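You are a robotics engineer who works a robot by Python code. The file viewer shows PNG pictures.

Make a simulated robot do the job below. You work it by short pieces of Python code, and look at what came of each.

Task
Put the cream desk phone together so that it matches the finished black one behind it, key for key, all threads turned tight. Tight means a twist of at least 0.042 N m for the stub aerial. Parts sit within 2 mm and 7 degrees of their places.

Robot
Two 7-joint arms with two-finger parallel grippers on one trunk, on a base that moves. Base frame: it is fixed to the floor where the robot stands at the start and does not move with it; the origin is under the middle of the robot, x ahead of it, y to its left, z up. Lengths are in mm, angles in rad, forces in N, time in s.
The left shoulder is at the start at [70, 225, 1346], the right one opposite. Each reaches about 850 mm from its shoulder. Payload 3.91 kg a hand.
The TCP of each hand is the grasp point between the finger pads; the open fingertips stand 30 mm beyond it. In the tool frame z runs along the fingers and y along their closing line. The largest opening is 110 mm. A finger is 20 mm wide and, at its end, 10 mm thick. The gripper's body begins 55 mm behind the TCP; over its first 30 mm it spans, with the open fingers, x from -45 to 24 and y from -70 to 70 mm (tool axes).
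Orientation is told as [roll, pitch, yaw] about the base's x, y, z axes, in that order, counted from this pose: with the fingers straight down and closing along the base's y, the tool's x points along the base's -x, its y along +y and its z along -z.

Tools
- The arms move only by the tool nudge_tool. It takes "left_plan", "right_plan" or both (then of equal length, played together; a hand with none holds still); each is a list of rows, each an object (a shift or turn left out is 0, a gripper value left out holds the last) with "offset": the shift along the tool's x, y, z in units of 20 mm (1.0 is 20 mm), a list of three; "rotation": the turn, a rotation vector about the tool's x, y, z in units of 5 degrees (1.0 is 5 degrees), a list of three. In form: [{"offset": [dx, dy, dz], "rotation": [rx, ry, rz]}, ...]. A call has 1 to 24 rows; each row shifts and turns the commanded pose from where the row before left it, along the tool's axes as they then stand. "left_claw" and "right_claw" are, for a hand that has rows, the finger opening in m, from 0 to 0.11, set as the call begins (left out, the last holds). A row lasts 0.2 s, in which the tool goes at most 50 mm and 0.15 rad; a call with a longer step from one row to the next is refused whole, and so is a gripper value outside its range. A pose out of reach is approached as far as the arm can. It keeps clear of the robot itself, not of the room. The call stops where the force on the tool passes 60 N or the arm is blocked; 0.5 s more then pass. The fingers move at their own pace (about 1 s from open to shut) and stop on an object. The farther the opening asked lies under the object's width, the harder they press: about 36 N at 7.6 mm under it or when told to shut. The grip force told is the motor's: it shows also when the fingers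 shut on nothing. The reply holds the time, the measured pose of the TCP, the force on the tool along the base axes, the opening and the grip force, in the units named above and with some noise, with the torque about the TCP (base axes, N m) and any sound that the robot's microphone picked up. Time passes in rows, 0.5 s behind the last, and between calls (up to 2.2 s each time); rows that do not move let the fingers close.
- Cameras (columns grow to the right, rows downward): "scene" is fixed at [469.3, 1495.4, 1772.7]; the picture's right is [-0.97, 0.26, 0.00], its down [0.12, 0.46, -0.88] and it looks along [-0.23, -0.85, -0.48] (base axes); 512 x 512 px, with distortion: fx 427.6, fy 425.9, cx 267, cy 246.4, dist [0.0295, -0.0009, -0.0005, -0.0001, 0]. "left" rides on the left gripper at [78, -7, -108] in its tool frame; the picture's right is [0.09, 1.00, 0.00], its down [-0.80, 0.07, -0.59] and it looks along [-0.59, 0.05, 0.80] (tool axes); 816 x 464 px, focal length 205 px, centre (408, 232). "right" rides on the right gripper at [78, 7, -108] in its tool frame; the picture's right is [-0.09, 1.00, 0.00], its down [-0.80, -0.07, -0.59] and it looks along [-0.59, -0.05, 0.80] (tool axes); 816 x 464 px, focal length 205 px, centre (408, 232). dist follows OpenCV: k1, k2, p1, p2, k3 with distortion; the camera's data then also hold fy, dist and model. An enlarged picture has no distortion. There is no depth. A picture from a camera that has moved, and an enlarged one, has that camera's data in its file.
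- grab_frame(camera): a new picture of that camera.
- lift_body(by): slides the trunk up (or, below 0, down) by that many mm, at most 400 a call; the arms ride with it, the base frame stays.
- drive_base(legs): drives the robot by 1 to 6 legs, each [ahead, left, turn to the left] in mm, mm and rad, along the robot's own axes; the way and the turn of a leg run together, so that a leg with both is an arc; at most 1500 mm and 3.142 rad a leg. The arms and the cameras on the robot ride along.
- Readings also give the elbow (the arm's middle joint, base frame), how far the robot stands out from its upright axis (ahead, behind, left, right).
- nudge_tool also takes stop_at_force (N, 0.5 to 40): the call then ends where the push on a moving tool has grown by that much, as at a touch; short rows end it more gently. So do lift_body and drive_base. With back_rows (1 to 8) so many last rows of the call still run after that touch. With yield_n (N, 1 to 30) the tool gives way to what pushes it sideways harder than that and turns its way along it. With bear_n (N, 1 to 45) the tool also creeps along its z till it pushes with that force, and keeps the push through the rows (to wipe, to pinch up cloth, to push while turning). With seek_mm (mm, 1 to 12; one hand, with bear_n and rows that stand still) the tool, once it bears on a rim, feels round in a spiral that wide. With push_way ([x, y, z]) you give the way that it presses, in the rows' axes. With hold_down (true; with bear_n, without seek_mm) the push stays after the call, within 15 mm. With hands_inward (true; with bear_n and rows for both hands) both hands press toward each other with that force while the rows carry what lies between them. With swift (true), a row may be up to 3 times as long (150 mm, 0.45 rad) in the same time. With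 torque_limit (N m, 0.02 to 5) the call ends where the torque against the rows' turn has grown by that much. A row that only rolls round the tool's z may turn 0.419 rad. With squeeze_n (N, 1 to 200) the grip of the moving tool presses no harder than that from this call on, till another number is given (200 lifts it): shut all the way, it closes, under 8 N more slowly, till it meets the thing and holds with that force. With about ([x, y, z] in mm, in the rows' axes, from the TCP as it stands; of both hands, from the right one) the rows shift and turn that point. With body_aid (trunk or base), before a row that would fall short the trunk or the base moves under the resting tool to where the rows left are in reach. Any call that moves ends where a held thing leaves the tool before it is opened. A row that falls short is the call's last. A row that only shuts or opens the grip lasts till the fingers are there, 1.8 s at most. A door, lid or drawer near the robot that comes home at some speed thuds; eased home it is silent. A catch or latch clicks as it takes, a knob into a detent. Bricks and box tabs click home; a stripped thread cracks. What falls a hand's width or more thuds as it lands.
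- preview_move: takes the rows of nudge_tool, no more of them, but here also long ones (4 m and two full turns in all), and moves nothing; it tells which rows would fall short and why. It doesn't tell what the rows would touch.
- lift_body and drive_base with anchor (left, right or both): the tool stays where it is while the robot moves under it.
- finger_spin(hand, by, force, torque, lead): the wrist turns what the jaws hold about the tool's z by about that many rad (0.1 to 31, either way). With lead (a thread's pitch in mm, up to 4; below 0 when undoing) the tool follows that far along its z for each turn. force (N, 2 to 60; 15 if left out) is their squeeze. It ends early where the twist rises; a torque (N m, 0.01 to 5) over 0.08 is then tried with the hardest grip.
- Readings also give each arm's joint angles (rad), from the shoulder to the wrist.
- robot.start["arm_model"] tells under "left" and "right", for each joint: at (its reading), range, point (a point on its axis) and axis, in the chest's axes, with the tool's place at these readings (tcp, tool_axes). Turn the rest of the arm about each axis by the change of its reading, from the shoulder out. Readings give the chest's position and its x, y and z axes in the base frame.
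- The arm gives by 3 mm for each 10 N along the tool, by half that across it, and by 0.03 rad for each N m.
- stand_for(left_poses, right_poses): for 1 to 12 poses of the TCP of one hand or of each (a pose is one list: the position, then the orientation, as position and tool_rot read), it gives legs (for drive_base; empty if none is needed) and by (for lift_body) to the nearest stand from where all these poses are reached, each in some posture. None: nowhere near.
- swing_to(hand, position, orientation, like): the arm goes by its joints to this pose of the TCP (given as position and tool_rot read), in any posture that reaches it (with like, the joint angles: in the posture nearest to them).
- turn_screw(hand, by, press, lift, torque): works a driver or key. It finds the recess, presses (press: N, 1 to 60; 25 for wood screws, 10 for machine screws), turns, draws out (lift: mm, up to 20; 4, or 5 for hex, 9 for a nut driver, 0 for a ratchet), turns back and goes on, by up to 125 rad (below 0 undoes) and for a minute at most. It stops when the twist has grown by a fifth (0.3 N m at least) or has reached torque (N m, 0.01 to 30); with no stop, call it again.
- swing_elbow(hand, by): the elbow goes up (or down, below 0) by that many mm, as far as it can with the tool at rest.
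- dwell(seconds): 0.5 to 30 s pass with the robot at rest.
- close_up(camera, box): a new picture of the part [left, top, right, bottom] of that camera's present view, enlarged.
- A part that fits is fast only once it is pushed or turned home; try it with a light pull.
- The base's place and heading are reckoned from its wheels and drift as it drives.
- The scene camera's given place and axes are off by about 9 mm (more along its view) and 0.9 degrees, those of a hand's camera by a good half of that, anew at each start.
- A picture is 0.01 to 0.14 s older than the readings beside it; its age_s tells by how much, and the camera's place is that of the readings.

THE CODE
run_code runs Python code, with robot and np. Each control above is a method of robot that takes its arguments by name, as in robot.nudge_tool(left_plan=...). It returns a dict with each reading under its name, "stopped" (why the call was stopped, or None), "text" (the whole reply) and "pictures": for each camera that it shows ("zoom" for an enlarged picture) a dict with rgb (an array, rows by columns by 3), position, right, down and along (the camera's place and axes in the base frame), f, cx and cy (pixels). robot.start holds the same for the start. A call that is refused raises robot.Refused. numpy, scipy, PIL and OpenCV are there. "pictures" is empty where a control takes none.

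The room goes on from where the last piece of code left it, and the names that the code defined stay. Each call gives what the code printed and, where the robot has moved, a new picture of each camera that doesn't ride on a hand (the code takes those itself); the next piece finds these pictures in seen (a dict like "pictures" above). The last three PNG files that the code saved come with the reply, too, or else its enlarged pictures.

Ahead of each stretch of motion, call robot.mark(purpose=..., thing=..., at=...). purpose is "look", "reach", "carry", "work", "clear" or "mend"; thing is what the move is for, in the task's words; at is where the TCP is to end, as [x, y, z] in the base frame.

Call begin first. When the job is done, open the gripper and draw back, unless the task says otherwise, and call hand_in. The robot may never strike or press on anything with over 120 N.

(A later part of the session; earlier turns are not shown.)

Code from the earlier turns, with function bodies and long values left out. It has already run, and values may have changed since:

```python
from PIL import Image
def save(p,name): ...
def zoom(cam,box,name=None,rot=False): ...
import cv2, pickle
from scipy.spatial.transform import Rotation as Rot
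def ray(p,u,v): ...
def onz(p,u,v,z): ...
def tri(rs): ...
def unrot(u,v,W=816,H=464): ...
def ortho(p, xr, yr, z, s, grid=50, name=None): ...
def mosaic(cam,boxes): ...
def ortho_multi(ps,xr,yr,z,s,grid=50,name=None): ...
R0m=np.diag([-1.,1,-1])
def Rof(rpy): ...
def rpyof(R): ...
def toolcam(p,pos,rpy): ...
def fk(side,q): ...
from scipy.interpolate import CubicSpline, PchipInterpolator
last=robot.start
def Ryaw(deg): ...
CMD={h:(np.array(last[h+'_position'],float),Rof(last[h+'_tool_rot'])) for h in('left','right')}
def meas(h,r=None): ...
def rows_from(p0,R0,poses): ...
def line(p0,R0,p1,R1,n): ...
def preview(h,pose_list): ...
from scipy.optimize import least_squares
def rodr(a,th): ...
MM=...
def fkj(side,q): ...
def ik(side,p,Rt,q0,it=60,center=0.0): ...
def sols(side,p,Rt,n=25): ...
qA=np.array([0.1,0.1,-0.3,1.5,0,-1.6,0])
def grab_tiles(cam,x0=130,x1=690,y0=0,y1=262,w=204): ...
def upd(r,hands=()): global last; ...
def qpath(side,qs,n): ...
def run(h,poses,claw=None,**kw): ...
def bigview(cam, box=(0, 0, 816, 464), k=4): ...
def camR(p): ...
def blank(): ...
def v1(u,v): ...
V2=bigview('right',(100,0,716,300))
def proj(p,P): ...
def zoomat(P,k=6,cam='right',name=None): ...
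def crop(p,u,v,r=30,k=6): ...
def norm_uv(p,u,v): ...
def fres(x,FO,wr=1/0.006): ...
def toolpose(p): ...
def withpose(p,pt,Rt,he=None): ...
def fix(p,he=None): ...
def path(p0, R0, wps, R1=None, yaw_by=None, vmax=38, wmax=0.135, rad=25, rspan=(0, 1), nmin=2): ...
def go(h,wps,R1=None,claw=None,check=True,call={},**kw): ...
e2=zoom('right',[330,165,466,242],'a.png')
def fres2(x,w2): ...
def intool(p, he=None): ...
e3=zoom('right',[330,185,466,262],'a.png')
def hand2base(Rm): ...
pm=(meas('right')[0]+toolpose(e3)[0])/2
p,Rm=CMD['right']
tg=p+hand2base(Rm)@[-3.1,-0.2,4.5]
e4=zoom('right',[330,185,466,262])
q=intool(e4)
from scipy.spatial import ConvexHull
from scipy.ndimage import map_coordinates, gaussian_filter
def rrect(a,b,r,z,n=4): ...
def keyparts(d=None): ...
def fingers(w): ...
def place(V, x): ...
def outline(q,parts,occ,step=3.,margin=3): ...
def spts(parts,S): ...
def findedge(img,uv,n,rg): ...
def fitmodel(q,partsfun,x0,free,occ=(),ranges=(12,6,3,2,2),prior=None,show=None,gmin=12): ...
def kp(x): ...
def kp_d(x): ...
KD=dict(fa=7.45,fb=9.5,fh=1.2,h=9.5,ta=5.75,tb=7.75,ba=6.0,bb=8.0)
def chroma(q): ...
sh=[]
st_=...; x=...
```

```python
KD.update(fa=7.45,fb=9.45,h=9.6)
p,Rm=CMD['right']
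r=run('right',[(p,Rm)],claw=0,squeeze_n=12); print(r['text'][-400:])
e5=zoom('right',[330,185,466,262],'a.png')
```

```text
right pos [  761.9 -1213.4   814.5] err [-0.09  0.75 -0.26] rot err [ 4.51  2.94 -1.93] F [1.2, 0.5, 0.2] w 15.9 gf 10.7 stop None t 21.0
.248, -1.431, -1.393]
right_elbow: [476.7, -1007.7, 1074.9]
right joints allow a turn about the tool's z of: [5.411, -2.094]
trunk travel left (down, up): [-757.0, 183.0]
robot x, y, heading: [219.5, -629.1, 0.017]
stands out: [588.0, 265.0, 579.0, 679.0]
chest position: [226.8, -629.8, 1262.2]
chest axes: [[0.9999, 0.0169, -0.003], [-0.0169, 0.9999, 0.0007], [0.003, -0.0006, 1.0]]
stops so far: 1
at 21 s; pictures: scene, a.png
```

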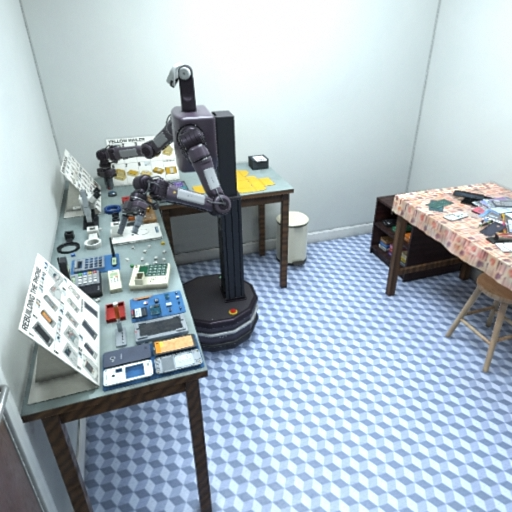

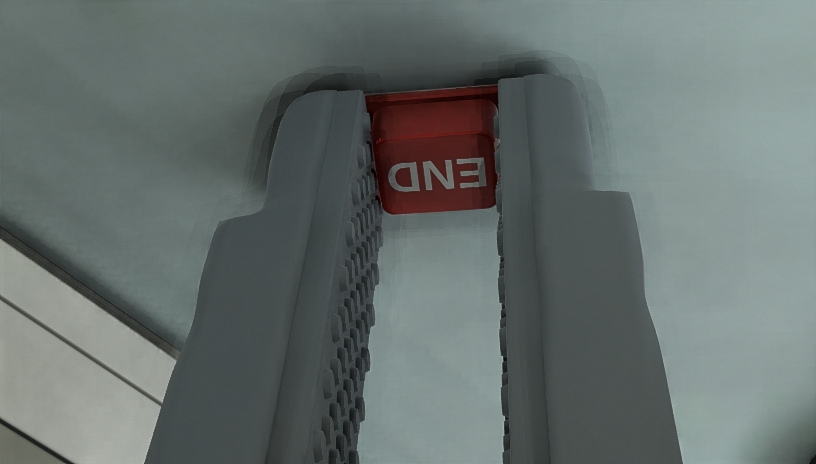

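```python
def Zr(a): return Rot.from_rotvec([0,0,a]).as_matrix()
def emul(stand,P,Rt):
    bx,by,hd,cz=stand; b=last['robot x, y, heading']; cz0=last['chest position'][2]
    M=Zr(b[2]-hd); v=M@(np.array(P,float)-[bx,by,cz])+[b[0],b[1],cz0]
    return v,M@Rt
def test(stand,seq):
    p,Rm=CMD['right']; pl=[(p+[0,0,100],Rm)]+[emul(stand,P,Ryaw(y) if np.isscalar(y) else y) for P,y in seq]
    return preview('right',pl)['text'][:230]
cell=[((520,-130,880),-8),((505,-140,845),-8),((520,-130,880),-8)]
seqs={'9':cell+[((788,-624,920),20),((788,-624,815),20)],
 'RDL':cell+[((885,-370,900),10),((885,-370,815),10)],
 '3':cell+[((752,20,900),40),((752,20,815),40)],
 'near':cell+[((568,-81,880),-8),((568,-81,845),-8),((493,-230,860),0),((493,-230,815),0),((488,-391,860),100),((488,-391,815),100),((500,-140,880),-8),((500,-70,845),-8)]}
for stand in ((300,-80,0,1290),(280,-100,0.25,1290),(300,-30,0,1280),(270,-120,0.35,1275)):
    print(stand)
    for k,s_ in seqs.items(): print('  ',k,test(stand,s_))
blank()
```

```text
(300, -80, 0, 1290)
   9 right hand would fall short: row 2, 3, 4, 5 (row 2: the arm would meet the robot's body; short by 288.0 mm and 0.506 rad; another posture of the arm reaches the last pose; with body_aid the robot looks for a place from which the r
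   RDL right hand would fall short: row 2, 3, 4, 5, 6 (row 2: the arm would meet the robot's body; short by 288.0 mm and 0.506 rad; another posture of the arm reaches the last pose; with body_aid the robot looks for a place from which th
   3 right hand would fall short: row 2, 3, 4, 5, 6 (row 2: the arm would meet the robot's body; short by 288.0 mm and 0.506 rad; another posture of the arm reaches the last pose; with body_aid the robot looks for a place from which th
   near right hand would fall short: row 2, 3, 4, 5, 6, 7, 8, 9, 10, 11 (row 2: the arm would meet the robot's body; short by 288.0 mm and 0.506 rad; another posture of the arm reaches the last pose; with body_aid the robot looks for a pl
(280, -100, 0.25, 1290)
   9 right hand would fall short: row 2, 3, 4, 5 (row 2: the arm would meet the robot's body; short by 286.0 mm and 0.646 rad; another posture of the arm reaches the last pose; with body_aid the robot looks for a place from which the r
   RDL right hand would fall short: row 2, 3, 4, 5 (row 2: the arm would meet the robot's body; short by 286.0 mm and 0.646 rad; another posture of the arm reaches the last pose; with body_aid the robot looks for a place from which the r
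   3 right hand would fall short: row 2, 3, 4, 5, 6 (row 2: the arm would meet the robot's body; short by 286.0 mm and 0.646 rad; another posture of the arm reaches the last pose; with body_aid the robot looks for a place from which th
   near right hand would fall short: row 2, 3, 4, 5, 6, 7, 8, 9 (row 2: the arm would meet the robot's body; short by 286.0 mm and 0.646 rad; another posture of the arm reaches the last pose; with body_aid the robot looks for a place from
(300, -30, 0, 1280)
   9 right hand would fall short: row 2, 3, 4, 5 (row 2: the arm would meet the robot's body; short by 242.0 mm and 0.454 rad; another posture of the arm reaches the last pose; with body_aid the robot looks for a place from which the r
   RDL right hand would fall short: row 2, 3, 4, 5, 6 (row 2: the arm would meet the robot's body; short by 242.0 mm and 0.454 rad; another posture of the arm reaches the last pose; with body_aid the robot looks for a place from which th
   3 right hand would fall short: row 2, 3, 4, 5, 6 (row 2: the arm would meet the robot's body; short by 242.0 mm and 0.454 rad; another posture of the arm reaches the last pose; with body_aid the robot looks for a place from which th
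   near right hand would fall short: row 2, 3, 4, 5, 6, 7, 8, 9, 10, 11 (row 2: the arm would meet the robot's body; short by 242.0 mm and 0.454 rad; another posture of the arm reaches the last pose; with body_aid the robot looks for a pl
(270, -120, 0.35, 1275)
   9 right hand would fall short: row 2, 3, 4, 5 (row 2: the arm would meet the robot's body; short by 293.0 mm and 0.716 rad; another posture of the arm reaches the last pose; with body_aid the robot looks for a place from which the r
   RDL right hand would fall short: row 2, 3, 4, 5 (row 2: the arm would meet the robot's body; short by 293.0 mm and 0.716 rad; another posture of the arm reaches the last pose; with body_aid the robot looks for a place from which the r
   3 right hand would fall short: row 2, 3, 4, 5, 6 (row 2: the arm would meet the robot's body; short by 293.0 mm and 0.716 rad; another posture of the arm reaches the last pose; with body_aid the robot looks for a place from which th
   near right hand would fall short: row 2, 3, 4, 5, 6, 7, 8, 9 (row 2: the arm would meet the robot's body; short by 293.0 mm and 0.716 rad; another posture of the arm reaches the last pose; with body_aid the robot looks for a place from
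at 21 s; pictures: scene, a.png
```

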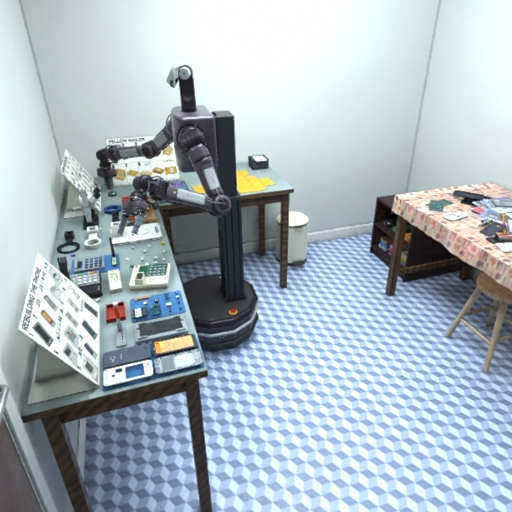

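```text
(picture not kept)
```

```python
def simpath(q,poses,stand,side='right',sub=1):
    bx,by,hd,cz=stand; M=Zr(-hd); Q=[]; q=np.array(q,float); rg=MM[side]['rg']
    for P,Rt in poses:
        q,ok,Pj=ik(side,M@(np.array(P)-[bx,by,cz])-[4,0,0],M@Rt,q,30)
        Q.append(np.r_[q,ok,Pj[3]])
    return np.array(Q)
def seqposes(p,Rm,seq,step=15):
    out=[]
    for P,y in seq:
        Rt=Ryaw(y) if np.isscalar(y) else y; P=np.array(P,float)
        n=int(max(np.linalg.norm(P-p)/step,np.linalg.norm(Rot.from_matrix(Rm.T@Rt).as_rotvec())/0.08,1))+1
        out.append(line(p,Rm,P,Rt,n)); p,Rm=P,Rt
    return out
cur=(222.5,-629.5,0.017,1262)
qq=np.array([0.583,0.363,0.606,1.14,-0.272,-1.822,-1.349])
for seg in seqposes(np.array([752.9,-1175.5,915.5]),Ryaw(53.8),[((763.6,-1211.5,842),55),((763.6,-1211.5,810),55)]):
    Q=simpath(qq,seg,cur); qq=Q[-1,:7]; print(Q[-1])
p,Rm=CMD['right']; qq=np.array(last['right_joint angles'])
tgt=emul((300,-80,0,1290),(520,-130,880),Ryaw(-8))
for seg in seqposes(p,Rm,[(p+[0,0,100],Rm),tgt]):
    Q=simpath(qq,seg,cur); qq=Q[-1,:7]; print(Q[::4]); 
print(np.linalg.norm(tgt[0]-p-[0,0,100]),len(Q)); blank()
```

```text
[   0.69    0.5     0.51    0.67   -0.25   -1.5    -1.4     1.    243.63 -375.75 -186.36]
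[   0.73    0.53    0.46    0.52   -0.22   -1.38   -1.41    1.    248.88 -380.59 -177.03]
[[   0.7     0.52    0.49    0.61   -0.25   -1.46   -1.39    1.    244.4  -379.34 -182.61]
 [   0.68    0.49    0.55    0.81   -0.29   -1.64   -1.37    1.    243.14 -373.7  -188.49]]
[[   0.64    0.44    0.6     0.98   -0.3    -1.75   -1.35    1.    239.22 -361.1  -201.36]
 [   0.48    0.29    0.64    1.3    -0.27   -1.86   -1.25    1.    211.07 -318.68 -243.82]
 [   0.33    0.16    0.63    1.54   -0.22   -1.92   -1.15    1.    178.57 -281.11 -271.38]
 [   0.2     0.05    0.57    1.75   -0.17   -1.95   -1.03    1.    141.02 -248.84 -288.9 ]
 [   0.05   -0.03    0.49    1.92   -0.13   -1.96   -0.88    1.     98.75 -222.92 -297.92]
 [  -0.11   -0.08    0.37    2.07   -0.1    -1.94   -0.7     1.     52.88 -205.52 -299.03]
 [  -0.27   -0.09    0.22    2.18   -0.07   -1.91   -0.48    1.      6.09 -200.4  -293.01]
 [  -0.41   -0.04    0.04    2.27   -0.06   -1.86   -0.21    1.    -35.79 -212.06 -281.97]
 [  -0.51    0.07   -0.16    2.32   -0.05   -1.81    0.11    1.    -62.72 -241.77 -270.28]
 [  -0.52    0.22   -0.39    2.33   -0.05   -1.77    0.48    1.    -64.43 -280.64 -263.77]
 [  -0.44    0.34   -0.64    2.31   -0.05   -1.76    0.85    1.    -41.22 -309.9  -266.04]]
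630.6270906659963 43
at 21 s; pictures: a.png
```

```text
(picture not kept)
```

```python
def swivel(side,p,Rt,q,q2):
    q=np.array(q,float)
    for i in range(200):
        x,Rr,P,J=fkj(side,q); nv=np.linalg.svd(J)[2][-1]
        if abs(q[1]-q2)<0.01: break
        q=q+nv*np.sign(nv[1]*(q2-q[1]))*0.02
        q,ok,_=ik(side,p,Rt,q,10)
    return q
def cyc(P,y,cellP=(520,-120),yp=-8,hi=900):
    return [((P[0],P[1],hi),y),((P[0],P[1],815),y),((P[0],P[1],hi),y),((*cellP,880),yp),((*cellP,845),yp),((*cellP,880),yp)]
def report(stand,q2,jobs):
    bx,by,hd,cz=stand; M=Zr(-hd); P0=np.array([520,-120,880.])
    pl=M@(P0-[bx,by,cz])-[4,0,0]
    q,ok,_=ik('right',pl,M@Ryaw(-8),qA,80,0.02); q=swivel('right',pl,M@Ryaw(-8),q,q2); print(stand,q)
    rg=MM['right']['rg']
    for nm,seq in jobs:
        Qs=[]
        for seg in seqposes(P0,Ryaw(-8),seq,30):
            Q=simpath(q,seg,stand); q=Q[-1,:7]; Qs.append(Q)
        Q=np.vstack(Qs); mg=np.minimum(Q[:,:7]-rg[:,0],rg[:,1]-Q[:,:7]); i=Q[:,9].argmax()
        print('  ',nm,'ok',Q[:,7].all(),'margin',mg.min().round(2),'j',mg.min(0).argmin()+1,'inmost elbow',Q[i,8:].round(),'q4min',Q[:,3].min().round(2),'end',q)
jobs=[('9',cyc((788,-624),20,hi=920)),('RDL',cyc((885,-370),-80,hi=920)),('3',cyc((752,20),40)),('MUTE',cyc((488,-391),100,hi=870)),('0',cyc((486,-304),165,hi=870)),('5',cyc((493,-230),3,hi=870)),('plate',cyc((865,-265),4,hi=890))]
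report((300,-80,0,1290),0.6,jobs); report((280,-100,0.2,1280),0.6,jobs); report((290,-50,0,1270),0.6,jobs); blank()
```

```text
(300, -80, 0, 1290) [ 0.16  0.51 -1.4   2.21  1.01 -1.86  0.57]
   9 ok False margin 0.0 j 6 inmost elbow [ 223. -316. -238.] q4min 0.91 end [ 0.01  0.5  -1.24  2.23  0.76 -1.82  0.67]
   RDL ok False margin 0.0 j 6 inmost elbow [ 253. -215. -234.] q4min 0.89 end [-0.01  0.5  -1.21  2.23  0.72 -1.82  0.69]
   3 ok True margin 0.1 j 6 inmost elbow [ 171. -125. -264.] q4min 1.14 end [ 0.01  0.5  -1.23  2.23  0.75 -1.82  0.68]
   MUTE ok True margin 0.02 j 7 inmost elbow [ -96. -122. -232.] q4min 2.13 end [ 0.03  0.5  -1.26  2.23  0.79 -1.83  0.66]
   0 ok True margin 0.0 j 7 inmost elbow [-166. -217. -191.] q4min 2.14 end [-0.02  0.49 -1.2   2.24  0.69 -1.82  0.7 ]
   5 ok True margin 0.11 j 4 inmost elbow [ -87. -329. -235.] q4min 2.14 end [ 0.02  0.5  -1.24  2.23  0.77 -1.82  0.67]
   plate ok True margin 0.08 j 6 inmost elbow [ 211. -198. -261.] q4min 1.12 end [ 0.04  0.5  -1.27  2.23  0.81 -1.83  0.65]
(280, -100, 0.2, 1280) [ 0.24  0.58 -1.43  2.25  1.18 -1.91  0.63]
   9 ok False margin 0.0 j 5 inmost elbow [  -5. -296. -282.] q4min 1.09 end [-0.16  0.51 -1.    2.3   0.57 -1.82  0.86]
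   RDL ok False margin 0.0 j 6 inmost elbow [ 216. -258. -257.] q4min 1.1 end [-0.2   0.49 -0.95  2.3   0.49 -1.81  0.89]
   3 ok True margin 0.09 j 6 inmost elbow [ 172. -158. -273.] q4min 1.26 end [-0.19  0.5  -0.97  2.3   0.52 -1.81  0.88]
   MUTE ok False margin 0.0 j 2 inmost elbow [-141. -110. -186.] q4min 2.2 end [-0.06  0.54 -1.11  2.29  0.74 -1.83  0.79]
   0 ok False margin 0.0 j 4 inmost elbow [-178. -168. -167.] q4min 2.2 end [-0.1   0.53 -1.07  2.29  0.68 -1.83  0.81]
   5 ok True margin 0.04 j 4 inmost elbow [-110. -323. -222.] q4min 2.19 end [-0.05  0.55 -1.12  2.29  0.76 -1.84  0.78]
   plate ok True margin 0.04 j 6 inmost elbow [ 191. -232. -272.] q4min 1.25 end [-0.03  0.55 -1.15  2.29  0.8  -1.84  0.76]
(290, -50, 0, 1270) [ 0.1   0.59 -1.28  2.31  0.96 -1.89  0.53]
   9 ok False margin 0.0 j 6 inmost elbow [  47. -295. -290.] q4min 0.85 end [-0.18  0.51 -0.97  2.33  0.51 -1.84  0.69]
   RDL ok False margin 0.0 j 6 inmost elbow [ 254. -238. -233.] q4min 0.93 end [-0.22  0.49 -0.92  2.34  0.43 -1.83  0.72]
   3 ok True margin 0.07 j 6 inmost elbow [ 179. -142. -266.] q4min 1.27 end [-0.21  0.5  -0.93  2.34  0.45 -1.83  0.72]
   MUTE ok True margin 0.02 j 4 inmost elbow [ -85. -124. -240.] q4min 2.25 end [-0.2   0.5  -0.94  2.33  0.47 -1.84  0.71]
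   0 ok False margin 0.0 j 4 inmost elbow [-141. -125. -195.] q4min 2.25 end [-0.32  0.43 -0.8   2.34  0.22 -1.82  0.81]
   5 ok True margin 0.02 j 4 inmost elbow [-130. -305. -212.] q4min 2.25 end [-0.3   0.44 -0.82  2.34  0.26 -1.82  0.79]
   plate ok True margin 0.08 j 6 inmost elbow [ 211. -218. -262.] q4min 1.18 end [-0.3   0.44 -0.83  2.34  0.27 -1.82  0.79]
at 21 s; pictures: a.png
```

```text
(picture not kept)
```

```python
def cyc2(vias,P,y,cellP=(520,-120),yp=-8,hi=870):
    n=len(vias)+1; ys=[yp+(y-yp)*(i+1)/n for i in range(n)]
    out=[((v[0],v[1],hi),yy) for v,yy in zip(vias+[P],ys)]
    return out+[((P[0],P[1],815),y)]+out[::-1]+[((*cellP,880),yp),((*cellP,845),yp),((*cellP,880),yp)]
jobs=[('END',[((500,-143,845),-8),((520,-120,880),-8)]),('9',cyc2([(620,-420),(690,-600)],(788,-624),20)),('RDL',cyc2([(640,-390)],(885,-370),-80)),('3',cyc2([(650,-120)],(752,20),40))]
for st in ((300,-80,0,1300),(300,-110,0.1,1290),(290,-60,0,1290)):
    for q2 in (0.4,0.5): report(st,q2,jobs)
blank()
```

```text
(300, -80, 0, 1300) [-0.26  0.41 -0.91  2.23  0.19 -1.75  0.93]
   END ok True margin 0.26 j 6 inmost elbow [   5. -328. -274.] q4min 2.21 end [-0.26  0.41 -0.91  2.23  0.19 -1.75  0.93]
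   9 ok True margin 0.21 j 4 inmost elbow [ -14. -207. -289.] q4min 0.95 end [-0.26  0.41 -0.92  2.23  0.21 -1.75  0.92]
   RDL ok True margin 0.19 j 6 inmost elbow [ 240. -224. -244.] q4min 0.94 end [-0.24  0.42 -0.94  2.23  0.25 -1.75  0.89]
   3 ok True margin 0.13 j 2 inmost elbow [ 173. -131. -265.] q4min 1.12 end [-0.24  0.43 -0.95  2.23  0.27 -1.75  0.89]
(300, -80, 0, 1300) [-0.03  0.49 -1.2   2.21  0.73 -1.79  0.66]
   END ok True margin 0.22 j 6 inmost elbow [  67. -348. -272.] q4min 2.18 end [-0.02  0.49 -1.21  2.21  0.74 -1.79  0.66]
   9 ok True margin 0.14 j 6 inmost elbow [  22. -283. -290.] q4min 0.88 end [-0.    0.49 -1.24  2.2   0.79 -1.8   0.64]
   RDL ok True margin 0.03 j 6 inmost elbow [ 266. -204. -222.] q4min 0.79 end [ 0.07  0.5  -1.31  2.19  0.91 -1.81  0.58]
   3 ok True margin 0.08 j 2 inmost elbow [ 170. -115. -260.] q4min 1.08 end [ 0.1   0.5  -1.35  2.19  0.96 -1.82  0.56]
(300, -110, 0.1, 1290) [-0.22  0.41 -0.96  2.24  0.22 -1.79  1.05]
   END ok True margin 0.22 j 6 inmost elbow [  17. -326. -277.] q4min 2.22 end [-0.22  0.41 -0.96  2.24  0.22 -1.79  1.04]
   9 ok True margin 0.15 j 4 inmost elbow [ -43. -206. -279.] q4min 1.16 end [-0.21  0.41 -0.98  2.24  0.24 -1.79  1.03]
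   RDL ok True margin 0.15 j 6 inmost elbow [ 215. -235. -260.] q4min 1.1 end [-0.19  0.42 -1.    2.24  0.28 -1.79  1.01]
   3 ok True margin 0.15 j 2 inmost elbow [ 176. -136. -265.] q4min 1.16 end [-0.19  0.42 -1.01  2.24  0.3  -1.79  1.01]
(300, -110, 0.1, 1290) [ 0.16  0.49 -1.4   2.2   0.97 -1.86  0.71]
   END ok True margin 0.14 j 6 inmost elbow [ 114. -346. -269.] q4min 2.17 end [ 0.16  0.49 -1.41  2.2   0.98 -1.86  0.7 ]
   9 ok True margin 0.0 j 5 inmost elbow [ 211. -313. -246.] q4min 0.99 end [ 0.09  0.49 -1.33  2.21  0.86 -1.84  0.76]
   RDL ok True margin 0.0 j 5 inmost elbow [ 248. -215. -238.] q4min 0.94 end [ 0.06  0.49 -1.3   2.21  0.81 -1.84  0.78]
   3 ok True margin 0.11 j 2 inmost elbow [ 173. -126. -263.] q4min 1.13 end [ 0.09  0.49 -1.33  2.21  0.85 -1.84  0.76]
(290, -60, 0, 1290) [-0.32  0.41 -0.82  2.28  0.19 -1.77  0.84]
   END ok True margin 0.24 j 6 inmost elbow [  -7. -329. -271.] q4min 2.25 end [-0.31  0.41 -0.82  2.28  0.2  -1.77  0.84]
   9 ok True margin 0.18 j 6 inmost elbow [ -16. -214. -288.] q4min 0.85 end [-0.31  0.41 -0.83  2.28  0.21 -1.77  0.83]
   RDL ok True margin 0.16 j 6 inmost elbow [ 252. -232. -235.] q4min 0.89 end [-0.29  0.43 -0.85  2.27  0.26 -1.77  0.81]
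   3 ok True margin 0.16 j 2 inmost elbow [ 174. -138. -267.] q4min 1.18 end [-0.28  0.43 -0.86  2.27  0.27 -1.77  0.8 ]
(290, -60, 0, 1290) [-0.16  0.49 -1.01  2.26  0.56 -1.79  0.68]
   END ok True margin 0.22 j 6 inmost elbow [  34. -350. -269.] q4min 2.24 end [-0.16  0.49 -1.02  2.26  0.56 -1.79  0.67]
   9 ok True margin 0.15 j 6 inmost elbow [  -1. -263. -289.] q4min 0.82 end [-0.14  0.5  -1.04  2.26  0.61 -1.79  0.65]
   RDL ok True margin 0.08 j 6 inmost elbow [ 269. -220. -221.] q4min 0.79 end [-0.09  0.52 -1.1   2.26  0.7  -1.8   0.61]
   3 ok True margin 0.14 j 2 inmost elbow [ 171. -132. -266.] q4min 1.16 end [-0.07  0.52 -1.12  2.25  0.74 -1.81  0.6 ]
at 21 s; pictures: a.png
```

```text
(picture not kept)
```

```python
F=(295,-70,0,1300); curS=(222.5,-629.5,0.017,1300)
Pc=np.array([510,-135,905.]); pl=Pc-[F[0]+4,F[1],F[3]]
qc,ok,_=ik('right',pl,Ryaw(-8),qA,80,0.02); qc=swivel('right',pl,Ryaw(-8),qc,0.47); print(qc)
p,Rm=CMD['right']
for up in ((0,0,100),(-40,40,110)):
    Q=simpath(last['right_joint angles'],line(p+[0,0,38],Rm,p+up,Rm,5),curS); q0=Q[-1,:7]; print(Q[-1])
    for s_ in np.linspace(0,1,8):
        x,Rr,Pj,_=fkj('right',q0*(1-s_)+qc*s_); print(np.round(Zr(0.017)@(x+[4,0,0])+[222.5,-629.5,1300]),Rr[:,2],np.round(Pj[3]))
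def v2(u,v): return ray(V2,2464-u*2,1200-v*2)
s=zoom('scene',[110,170,190,250]); blank()
print('rack tops',tri([v2(205,232),ray(s,215,148)]),tri([v2(166,117),ray(s,234,230)]),'red',tri([v2(338,136),ray(s,105,181)]))
```

```text
[-0.3   0.48 -0.88  2.35  0.25 -1.8   0.86]
[   0.68    0.5     0.54    0.78   -0.29   -1.61   -1.37    1.    242.61 -374.33 -188.48]
[  762. -1214.   915.] [-0.  0. -1.] [ 243. -374. -188.]
[  756. -1205.   925.] [-0.06 -0.22 -0.97] [ 217. -370. -212.]
[  757. -1158.   925.] [-0.06 -0.39 -0.92] [ 187. -366. -233.]
[  747. -1078.   910.] [-0.   -0.48 -0.88] [ 154. -362. -250.]
[ 712. -978.  886.] [ 0.07 -0.47 -0.88] [ 117. -358. -262.]
[ 644. -871.  867.] [ 0.12 -0.38 -0.92] [  79. -354. -269.]
[ 548. -771.  870.] [ 0.1  -0.22 -0.97] [  38. -350. -270.]
[ 439. -691.  905.] [-0. -0. -1.] [  -3. -347. -264.]
[   0.49    0.33    0.68    1.19   -0.35   -1.78   -1.34    1.    211.26 -331.61 -238.19]
[  722. -1174.   925.] [-0. -0. -1.] [ 211. -332. -238.]
[  726. -1151.   939.] [-0.03 -0.19 -0.98] [ 185. -334. -251.]
[  730. -1099.   941.] [-0.02 -0.33 -0.94] [ 157. -336. -262.]
[  720. -1024.   929.] [ 0.04 -0.4  -0.92] [ 127. -338. -270.]
[ 688. -936.  909.] [ 0.09 -0.39 -0.91] [  96. -340. -274.]
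[ 627. -845.  891.] [ 0.13 -0.31 -0.94] [  63. -341. -275.]
[ 541. -760.  886.] [ 0.1  -0.18 -0.98] [  30. -344. -272.]
[ 439. -691.  905.] [-0. -0. -1.] [  -3. -347. -264.]
rack tops (array([ 561.99, -958.16,  843.94]), [0.4, 0.4]) (array([ 550.36, -795.29,  828.72]), [0.7, 0.7]) red (array([ 659.48, -925.06,  834.97]), [0.1, 0.1])
at 21 s; pictures: a.png
```

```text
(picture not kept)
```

```python
robot.mark(purpose='carry',thing='END key',at=[500,-143,845])
pb=CMD['right'][0].copy(); cz=last['chest position'][2]
r=upd(robot.lift_body(by=38),['left']); print(r['stopped'],r['right_position'],r['right_width'],r['chest position'])
CMD['right']=(pb+[0,0,r['chest position'][2]-cz],CMD['right'][1])
r=go('right',[(760,-1212,880),(712,-1165,950)],vmax=30)
e6=zoom('right',[330,185,466,262],'a.png')
assert r['right_width']>14 and not r['stopped']
Pc=np.array([515,-135,925.]); pl=Pc-[F[0]+4,F[1],F[3]]
qc,ok,_=ik('right',pl,Ryaw(-8),qc,30); qc=swivel('right',pl,Ryaw(-8),qc,0.5); print(qc,ok)
b=last['robot x, y, heading']
tg=Zr(b[2])@(Pc-[F[0],F[1],0])+[b[0],b[1],0]
r=upd(robot.swing_to(hand='right',position=tg.tolist(),orientation=[0,0,float(np.radians(-8)+b[2])],like=qc.tolist()),['right']); print(r['text'])
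V4=bigview('right',(100,0,716,300))
Image.fromarray(V4['rgb'][::-1,::-1]).resize((1232,600)).save('b.png')
```

```text
None [761.6, -1214.6, 851.5] 15.8 [227.6, -629.8, 1300.2]
right pos [  712.5 -1164.4   948.8] err [ 0.5  0.6 -1.2] rot err [ 1.15  1.64 -0.93] F [0.1, 0.4, 0.2] w 15.8 gf 10.5 stop None t 24.3
[-0.22  0.49 -0.93  2.38  0.35 -1.87  0.82] True
Traceback (most recent call last):
  File "code45", line 13, in <module>
    r=upd(robot.swing_to(hand='right',position=tg.tolist(),orientation=[0,0,float(np.radians(-8)+b[2])],like=qc.tolist()),['right']); print(r['text'])
          ~~~~~~~~~~~~~~^^^^^^^^^^^^^^^^^^^^^^^^^^^^^^^^^^^^^^^^^^^^^^^^^^^^^^^^^^^^^^^^^^^^^^^^^^^^^^^^^^^^^^^^^^^^^^^^^
Refused: it found no way there; nothing moved
at 24 s; pictures: scene, a.png
```

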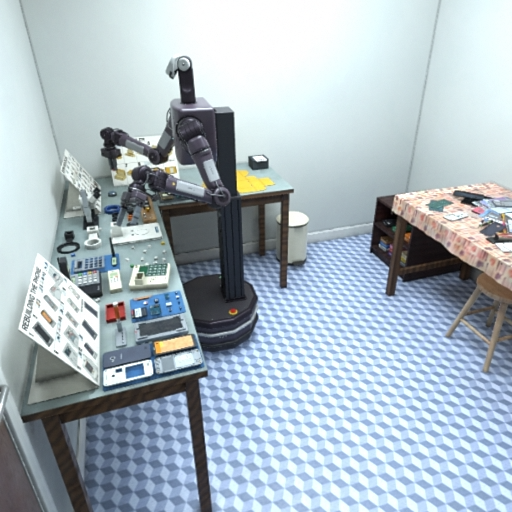

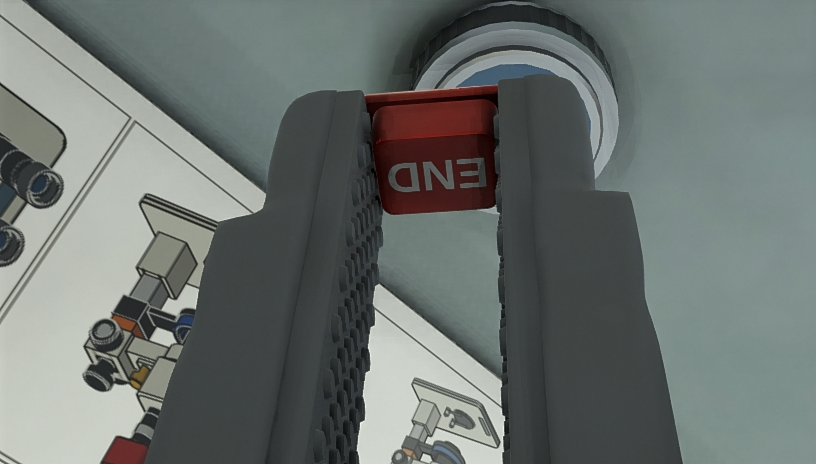

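```python
q0=np.array(last['right_joint angles']); print(q0)
for s_ in np.linspace(0,1,8):
    x,Rr,Pj,_=fkj('right',q0*(1-s_)+qc*s_); print(np.round(Zr(0.017)@(x+[4,0,0])+[222.5,-629.5,1300]),Rr[:,2],np.round(Pj[3]))
p,Rm=CMD['right']; Rt=Ryaw(-7)
for vias,end in (([],tg),([(690,-900,930)],tg),([(700,-880,925)],tg+[30,0,-15]),([(700,-880,925)],tg+[60,0,-25])):
  for rs in ((0,1),(0,0.5),(0.5,1)):
    pl=path(p,Rm,vias+[end],Rt,rad=150,rspan=rs,vmax=42)
    Q=simpath(q0,pl,curS); i=Q[:,9].argmax()
    print(len(pl),np.round(end),rs,Q[i,8:].round(),Q[-1,:7],preview('right',pl[:24])['text'][:140])
blank()
```

```text
[ 0.47  0.28  0.71  1.34 -0.36 -1.89 -1.35]
[  709. -1163.   955.] [ 0. -0. -1.] [ 209. -318. -245.]
[  720. -1133.   974.] [-0.01 -0.18 -0.98] [ 186. -323. -256.]
[  728. -1078.   979.] [ 0.01 -0.31 -0.95] [ 161. -327. -264.]
[  721. -1002.   969.] [ 0.07 -0.38 -0.92] [ 134. -331. -271.]
[ 690. -916.  948.] [ 0.12 -0.37 -0.92] [ 106. -336. -274.]
[ 631. -830.  926.] [ 0.15 -0.29 -0.95] [  77. -340. -275.]
[ 546. -752.  915.] [ 0.11 -0.16 -0.98] [  48. -345. -273.]
[ 444. -691.  925.] [-0. -0. -1.] [  18. -350. -267.]
15 [ 441. -690.  925.] (0, 1) [   5. -181. -291.] [-0.48  0.26 -0.62  2.39 -0.27 -1.86  1.06] right hand would fall short: row 8, 9, 10, 11, 12, 13, 14, 15 (row 8: the arm would meet the robot's body; short by 21.0 mm and 0.035 rad; t
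16 [ 441. -690.  925.] (0, 0.5) [   3. -211. -293.] [-0.44  0.31 -0.67  2.39 -0.16 -1.86  1.01] right hand would fall short: row 6, 7, 8, 9, 12, 13, 14, 15, 16 (row 6: the arm would meet the robot's body; short by 11.0 mm and 0.052 rad;
16 [ 441. -690.  925.] (0.5, 1) [  14. -152. -287.] [-0.52  0.2  -0.56  2.39 -0.4  -1.87  1.1 ] right hand would fall short: row 10, 11, 12, 13, 14, 15, 16 (row 10: the arm would meet the robot's body; short by 27.0 mm and 0.105 rad; th
16 [ 441. -690.  925.] (0, 1) [  77. -214. -299.] [-0.4   0.36 -0.73  2.39 -0.03 -1.86  0.97] right hand would fall short: row 8, 9, 10, 11, 12, 13, 14, 15, 16 (row 8: the arm would meet the robot's body; short by 20.0 mm and 0.035 ra
17 [ 441. -690.  925.] (0, 0.5) [  98. -238. -298.] [-0.36  0.4  -0.78  2.39  0.06 -1.86  0.93] right hand would fall short: row 7, 8, 9, 10, 11, 12, 13, 14, 15, 16, 17 (row 7: the arm would meet the robot's body; short by 33.0 mm and 0
17 [ 441. -690.  925.] (0.5, 1) [  81. -189. -298.] [-0.44  0.32 -0.68  2.39 -0.14 -1.86  1.01] right hand would fall short: row 10, 11, 12, 13, 14, 15, 16, 17 (row 10: the arm would meet the robot's body; short by 10.0 mm and 0.035 rad
15 [ 471. -690.  910.] (0, 1) [  83. -219. -299.] [-0.34  0.32 -0.7   2.3   0.07 -1.84  0.83] right hand would fall short: row 8, 9, 10, 11, 12, 13, 14, 15 (row 8: the arm would meet the robot's body; short by 41.0 mm and 0.07 rad; an
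17 [ 471. -690.  910.] (0, 0.5) [  76. -241. -299.] [-0.31  0.35 -0.75  2.3   0.16 -1.84  0.8 ] right hand would fall short: row 7, 8, 9, 10, 11, 12, 13, 14, 15, 16, 17 (row 7: the arm would meet the robot's body; short by 23.0 mm and 0
17 [ 471. -690.  910.] (0.5, 1) [  97. -197. -297.] [-0.36  0.29 -0.66  2.3  -0.02 -1.84  0.87] right hand would fall short: row 11, 12, 13, 14, 15, 16, 17 (row 11: the arm would meet the robot's body; short by 33.0 mm and 0.122 rad; an
15 [ 501. -690.  900.] (0, 1) [  91. -220. -299.] [-0.28  0.26 -0.66  2.22  0.12 -1.84  0.73] right hand would fall short: row 8, 9, 10, 11, 12, 13, 14, 15 (row 8: the arm would meet the robot's body; short by 31.0 mm and 0.052 rad; a
16 [ 501. -690.  900.] (0, 0.5) [  74. -241. -299.] [-0.26  0.29 -0.7   2.21  0.19 -1.84  0.7 ] right hand would fall short: row 7, 8, 9, 10, 11, 12, 13, 14, 15 (row 7: the arm would meet the robot's body; short by 35.0 mm and 0.14 rad;
16 [ 501. -690.  900.] (0.5, 1) [  93. -199. -298.] [-0.3   0.24 -0.63  2.22  0.04 -1.84  0.77] right hand would fall short: row 10, 11, 12, 13, 14, 15, 16 (row 10: the arm would meet the robot's body; short by 21.0 mm and 0.087 rad; an
at 24 s; pictures: scene, a.png
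```

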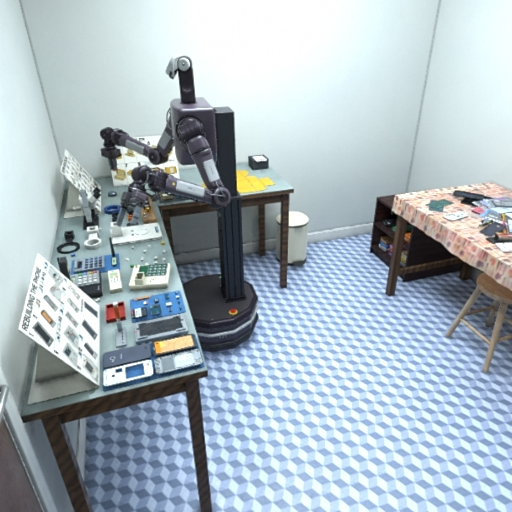

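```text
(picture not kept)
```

```python
s=zoom('scene',[90,50,260,220]); im=s['rgb'].copy()
ch=np.array(last['chest position']); 
x,Rr,Pj,_=fkj('right',q0); xl,_,Pl,_=fkj('left',np.array(last['left_joint angles']))
for P in list(Pj)+list(Pl)+[x,xl]:
    u,v=proj(s,Zr(0.017)@P+ch); cv2.circle(im,(int(u),int(v)),3,(255,0,0),-1)
for P in [(x_,y_,z_) for x_ in(-30,150) for y_ in(-140,140) for z_ in(100,-250)]:
    u,v=proj(s,Zr(0.017)@np.array(P)+ch); cv2.circle(im,(int(u),int(v)),3,(0,255,0),-1)
Image.fromarray(im).resize((900,900),Image.LANCZOS).save('a.png')
def rel(P): return Zr(0.017)@np.array([P[0],P[1],0.])+[219.5,-629.1,P[2]]
pl=path(p,Rm,[(700,-880,925),tg+[30,0,-15]],Rt,rad=150,rspan=(0,0.5),vmax=42); print(simpath(q0,pl,curS)[3:9])
for z in (845,880,910):
  for y in (-60,-160,-260):
    out=''
    for x_ in (160,200,240,280):
        t=preview('right',[(rel((x_,y,z)),Ryaw(-7))])['text']
        out+=' %d:%s'%(x_,'OK' if 'every' in t else 'alt' if 'another posture' in t else 'no')
    print(z,y,out)
```

```text
[[   0.3     0.11    0.5     1.61   -0.13   -1.93   -0.87    1.    170.27 -264.85 -277.67]
 [   0.25    0.08    0.41    1.67   -0.07   -1.94   -0.72    1.    157.93 -255.47 -283.26]
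 [   0.2     0.06    0.33    1.73   -0.01   -1.94   -0.56    1.    144.58 -248.41 -287.99]
 [   0.15    0.05    0.24    1.79    0.05   -1.95   -0.4     1.    129.95 -243.69 -291.99]
 [   0.09    0.05    0.14    1.84    0.11   -1.95   -0.23    1.    114.19 -241.52 -295.16]
 [   0.04    0.06    0.05    1.9     0.17   -1.95   -0.07    1.     97.24 -241.75 -297.43]]
845 -60  160:alt 200:alt 240:alt 280:alt
845 -160  160:OK 200:OK 240:alt 280:alt
845 -260  160:alt 200:OK 240:OK 280:OK
880 -60  160:alt 200:alt 240:alt 280:alt
880 -160  160:alt 200:alt 240:alt 280:alt
880 -260  160:OK 200:OK 240:alt 280:alt
910 -60  160:no 200:no 240:alt 280:alt
910 -160  160:no 200:alt 240:alt 280:alt
910 -260  160:no 200:alt 240:alt 280:alt
at 24 s; pictures: scene, a.png
```

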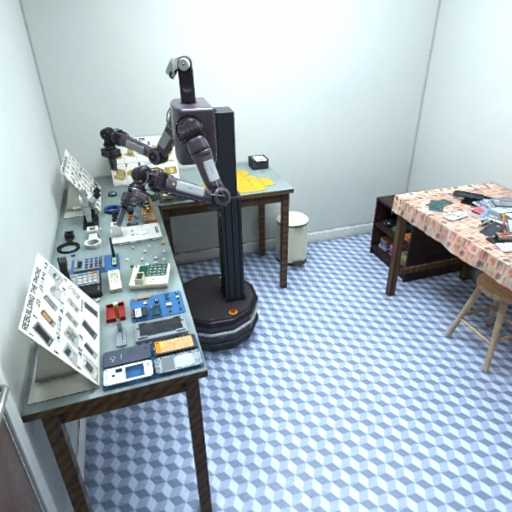

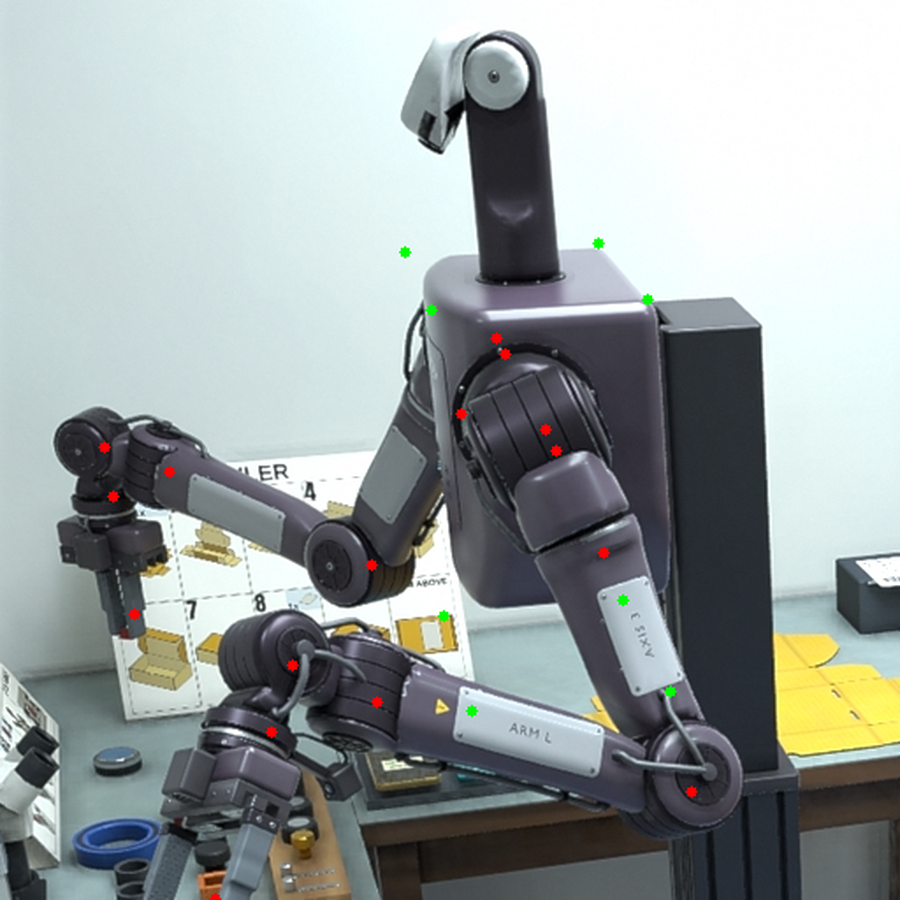

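```python
F=(270,-90,0,1300)
def qpath2(qs,n,stand=curS):
    cs=CubicSpline(np.linspace(0,1,len(qs)),np.array(qs),bc_type='natural'); out=[]
    x0=Zr(stand[2])@(fkj('right',qs[0])[0]+[4,0,0])+[stand[0],stand[1],stand[3]]; d=CMD['right'][0]-x0
    for s in np.arange(1,n+1)/n:
        s=s-0.4*np.sin(2*np.pi*s)/(2*np.pi)
        x,Rr,_,_=fkj('right',cs(s)); out.append((Zr(stand[2])@(x+[4,0,0])+[stand[0],stand[1],stand[3]]+d*(1-s),Zr(stand[2])@Rr))
    return out
for zt in (905,890):
    Pc=np.array([520,-140,zt]); plc=Pc-[F[0]+4,F[1],F[3]]
    qc,ok,_=ik('right',plc,Ryaw(-8),qc,30); qc=swivel('right',plc,Ryaw(-8),qc,0.45); print(qc,ok)
    pl=qpath2([q0,qc],20); Q=simpath(q0,pl,curS)
    print(np.round([a for a,_ in pl[::3]]).tolist(),Q[-1],Q[:,5].min(),Q[:,1].min())
    print(preview('right',pl)['text'][:200])
print(preview('right',[(p-[0,0,90],Rm),(rel((400,-280,850)),Ryaw(10)),(rel((250,-50,850)),Ryaw(-7))])['text'][:200]); blank()
```

```text
[-0.08  0.44 -1.02  2.24  0.58 -1.87  0.65] True
[[716.0, -1159.0, 955.0], [730.0, -1130.0, 970.0], [744.0, -1062.0, 975.0], [730.0, -947.0, 956.0], [664.0, -823.0, 924.0], [574.0, -735.0, 905.0], [496.0, -687.0, 903.0]] [  -0.19    0.38   -0.88    2.25    0.33   -1.85    0.76    1.     24.19 -319.78 -280.38] -1.87292852331593 0.2923969759307983
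right hand would fall short: row 10, 11, 12, 13, 14, 15, 16, 17, 18, 19, 20 (row 10: the arm would meet the robot's body; short by 32.0 mm and 0.052 rad; another posture of the arm reaches the last po
[-0.08  0.44 -1.03  2.2   0.64 -1.83  0.6 ] True
[[716.0, -1159.0, 955.0], [731.0, -1130.0, 968.0], [745.0, -1062.0, 970.0], [732.0, -948.0, 949.0], [666.0, -824.0, 913.0], [575.0, -736.0, 892.0], [497.0, -687.0, 889.0]] [  -0.2     0.38   -0.88    2.22    0.35   -1.8     0.73    1.     21.18 -320.54 -279.65] -1.8708422659802426 0.29228207684450447
right hand would fall short: row 10, 11, 12, 13, 14, 15, 16, 17, 18, 19, 20 (row 10: the arm would meet the robot's body; short by 30.0 mm and 0.052 rad; another posture of the arm reaches the last po
right hand would fall short: row 3 (row 3: the arm would meet the robot's body; short by 252.0 mm and 0.262 rad; another posture of the arm reaches the last pose; with body_aid the robot looks for a p
at 24 s; pictures: scene, a.png
```

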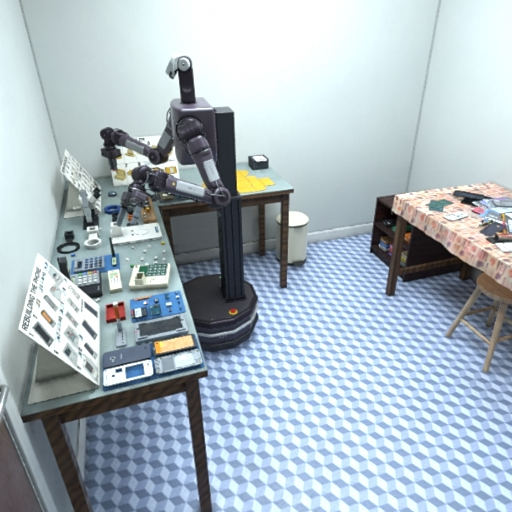

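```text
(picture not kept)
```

```python
for dz in (0,-20,-40,-60,-80,-100,-120):
    pl=[(p+[0,0,dz],Rm)]+[(p+[0,0,dz],Zr(-a)@Rm) for a in np.arange(1,21)*0.13]
    Q=simpath(q0,pl,curS)
    t=preview('right',pl)['text']
    import re
    m=re.search(r'short: row ([\d, ]+) \(',t)
    if m:
        rows=[int(v) for v in m.group(1).split(',')]; print(dz,rows,Q[rows[0]-2,:7],Q[rows[0]-1,:7],t[t.find('('):][:60])
    else: print(dz,'ok',Q[10,:7])
blank()
```

```text
0 [12, 13, 14, 15, 16, 17, 18, 19, 20, 21] [ 0.43  0.35  0.52  1.32  0.21 -1.87 -0.46] [ 0.42  0.35  0.5   1.32  0.27 -1.87 -0.37] (row 12: the arm would meet the robot's body; short by 0.0 m
-20 [13, 14, 15, 16, 17, 18, 19, 20, 21] [ 0.42  0.34  0.51  1.28  0.28 -1.82 -0.39] [ 0.42  0.35  0.49  1.28  0.34 -1.82 -0.3 ] (row 13: the arm would meet the robot's body; short by 0.0 m
-40 [14, 15, 16, 17, 18, 19, 20, 21] [ 0.41  0.33  0.5   1.23  0.36 -1.77 -0.32] [ 0.42  0.34  0.48  1.23  0.42 -1.77 -0.24] (row 14: the arm would meet the robot's body; short by 1.0 m
-60 [19, 20, 21] [ 0.45  0.34  0.43  1.14  0.67 -1.72  0.06] [ 0.45  0.34  0.42  1.12  0.73 -1.72  0.14] (row 19: the arm would meet the robot's body; short by 0.0 m
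-80 ok [ 0.41  0.3   0.55  1.15  0.27 -1.66 -0.53]
-100 ok [ 0.42  0.29  0.56  1.09  0.28 -1.6  -0.54]
-120 ok [ 0.43  0.29  0.57  1.03  0.29 -1.54 -0.56]
at 24 s; pictures: scene, a.png
```

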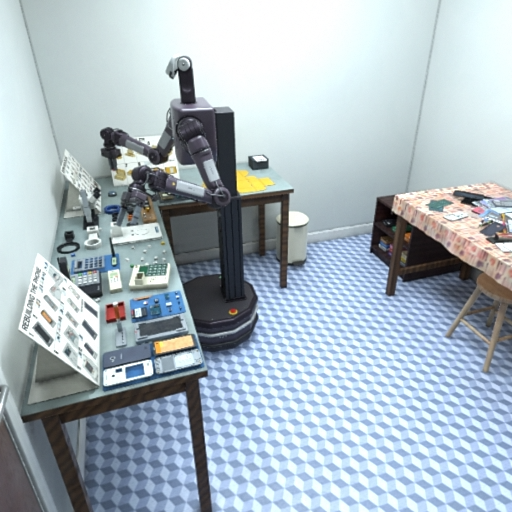

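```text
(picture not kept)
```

```python
def report(stand,q2,jobs):
    bx,by,hd,cz=stand; M=Zr(-hd); P0=np.array([520,-120,880.])
    pl=M@(P0-[bx,by,cz])-[4,0,0]
    q,ok,_=ik('right',pl,M@Ryaw(-8),qA,80,0.02); q=swivel('right',pl,M@Ryaw(-8),q,q2); print(stand,q)
    rg=MM['right']['rg']
    for nm,seq in jobs:
        Qs=[]
        for seg in seqposes(P0,Ryaw(-8),seq,30):
            Q=simpath(q,seg,stand); q=Q[-1,:7]; Qs.append(Q)
        Q=np.vstack(Qs); mg=np.minimum(Q[:,:7]-rg[:,0],rg[:,1]-Q[:,:7]); i=Q[:,9].argmax()
        cz_=Q[np.abs(Q[:,6])<0.6,5]
        print('  %6s'%nm,Q[:,7].all(),'mg',mg.min().round(2),'j',mg.min(0).argmin()+1,'elb',Q[i,8:].round(),'q4',Q[:,3].min().round(2),'q6@cam',cz_.min().round(2) if len(cz_) else '-','end q2,q3',q[1:3])
jobs=[('9',cyc2([(620,-420),(690,-600)],(788,-624),20)),('RDL',cyc2([(640,-390)],(885,-370),-80)),('3',cyc2([(650,-120)],(752,20),40)),('MUTE',cyc2([],(488,-391),100)),('0',cyc2([],(486,-304),75)),('5',cyc2([],(493,-230),3)),('#',cyc2([],(626,-384),3)),('plate',cyc2([],(865,-265),4,hi=890)[:1]+[((865,-265,835),4),((865,-265,890),4),((610,-120,890),-8),((520,-120,880),-8)])]
for st in ((310,-90,0,1355),(300,-60,0,1350),(300,-100,0.12,1355)):
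    for q2 in (0.45,): report(st,q2,jobs)
blank()
```

```text
(310, -90, 0, 1355) [-0.18  0.42 -1.11  2.06  0.61 -1.61  0.68]
       9 True mg 0.28 j 2 elb [ -25. -194. -284.] q4 0.81 q6@cam -1.59 end q2,q3 [ 0.42 -1.12]
     RDL True mg 0.33 j 2 elb [ 250. -205. -236.] q4 0.74 q6@cam -1.66 end q2,q3 [ 0.42 -1.15]
       3 True mg 0.07 j 2 elb [ 172. -113. -259.] q4 0.91 q6@cam -1.64 end q2,q3 [ 0.42 -1.16]
    MUTE False mg 0.0 j 2 elb [-120. -116. -210.] q4 1.95 q6@cam -1.6 end q2,q3 [ 0.42 -1.13]
       0 True mg 0.18 j 1 elb [-169. -248. -186.] q4 1.95 q6@cam -1.6 end q2,q3 [ 0.42 -1.14]
       5 True mg 0.29 j 4 elb [-120. -281. -228.] q4 1.94 q6@cam -1.62 end q2,q3 [ 0.42 -1.19]
       # True mg 0.25 j 2 elb [ -17. -183. -286.] q4 1.82 q6@cam -1.63 end q2,q3 [ 0.42 -1.21]
   plate True mg 0.28 j 6 elb [ 202. -190. -265.] q4 1.03 q6@cam -1.73 end q2,q3 [ 0.41 -1.23]
(300, -60, 0, 1350) [-0.3   0.44 -0.92  2.12  0.48 -1.6   0.66]
       9 True mg 0.27 j 2 elb [ -23. -191. -285.] q4 0.61 q6@cam -1.61 end q2,q3 [ 0.44 -0.93]
     RDL True mg 0.34 j 6 elb [   2. -219. -293.] q4 0.67 q6@cam -1.67 end q2,q3 [ 0.45 -0.96]
       3 True mg 0.14 j 2 elb [ 169. -134. -267.] q4 1.01 q6@cam -1.66 end q2,q3 [ 0.45 -0.97]
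    MUTE False mg 0.0 j 2 elb [-106. -114. -221.] q4 2.02 q6@cam -1.58 end q2,q3 [ 0.43 -0.89]
       0 True mg 0.23 j 4 elb [-156. -190. -200.] q4 2.02 q6@cam -1.56 end q2,q3 [ 0.44 -0.9 ]
       5 True mg 0.25 j 4 elb [-130. -276. -221.] q4 2.02 q6@cam -1.55 end q2,q3 [ 0.44 -0.92]
       # True mg 0.27 j 2 elb [  -7. -190. -289.] q4 1.8 q6@cam -1.62 end q2,q3 [ 0.44 -0.93]
   plate True mg 0.29 j 6 elb [ 206. -210. -264.] q4 1.04 q6@cam -1.72 end q2,q3 [ 0.44 -0.95]
(300, -100, 0.12, 1355) [-0.2   0.43 -1.07  2.07  0.72 -1.6   0.66]
       9 True mg 0.22 j 2 elb [ -32. -176. -280.] q4 0.9 q6@cam -1.58 end q2,q3 [ 0.43 -1.08]
     RDL True mg 0.34 j 6 elb [ -24. -212. -286.] q4 0.83 q6@cam -1.66 end q2,q3 [ 0.43 -1.12]
       3 True mg 0.12 j 2 elb [ 170. -128. -265.] q4 0.97 q6@cam -1.65 end q2,q3 [ 0.43 -1.14]
    MUTE False mg 0.0 j 2 elb [-142. -112. -187.] q4 1.98 q6@cam -1.6 end q2,q3 [ 0.43 -0.98]
       0 True mg 0.14 j 1 elb [-177. -252. -174.] q4 1.98 q6@cam -1.55 end q2,q3 [ 0.43 -1.  ]
       5 True mg 0.26 j 4 elb [-128. -293. -218.] q4 1.98 q6@cam -1.49 end q2,q3 [ 0.43 -1.03]
       # True mg 0.2 j 2 elb [ -31. -170. -279.] q4 1.87 q6@cam -1.57 end q2,q3 [ 0.43 -1.04]
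   plate True mg 0.3 j 6 elb [ 183. -214. -276.] q4 1.14 q6@cam -1.71 end q2,q3 [ 0.43 -1.06]
at 24 s; pictures: a.png
```

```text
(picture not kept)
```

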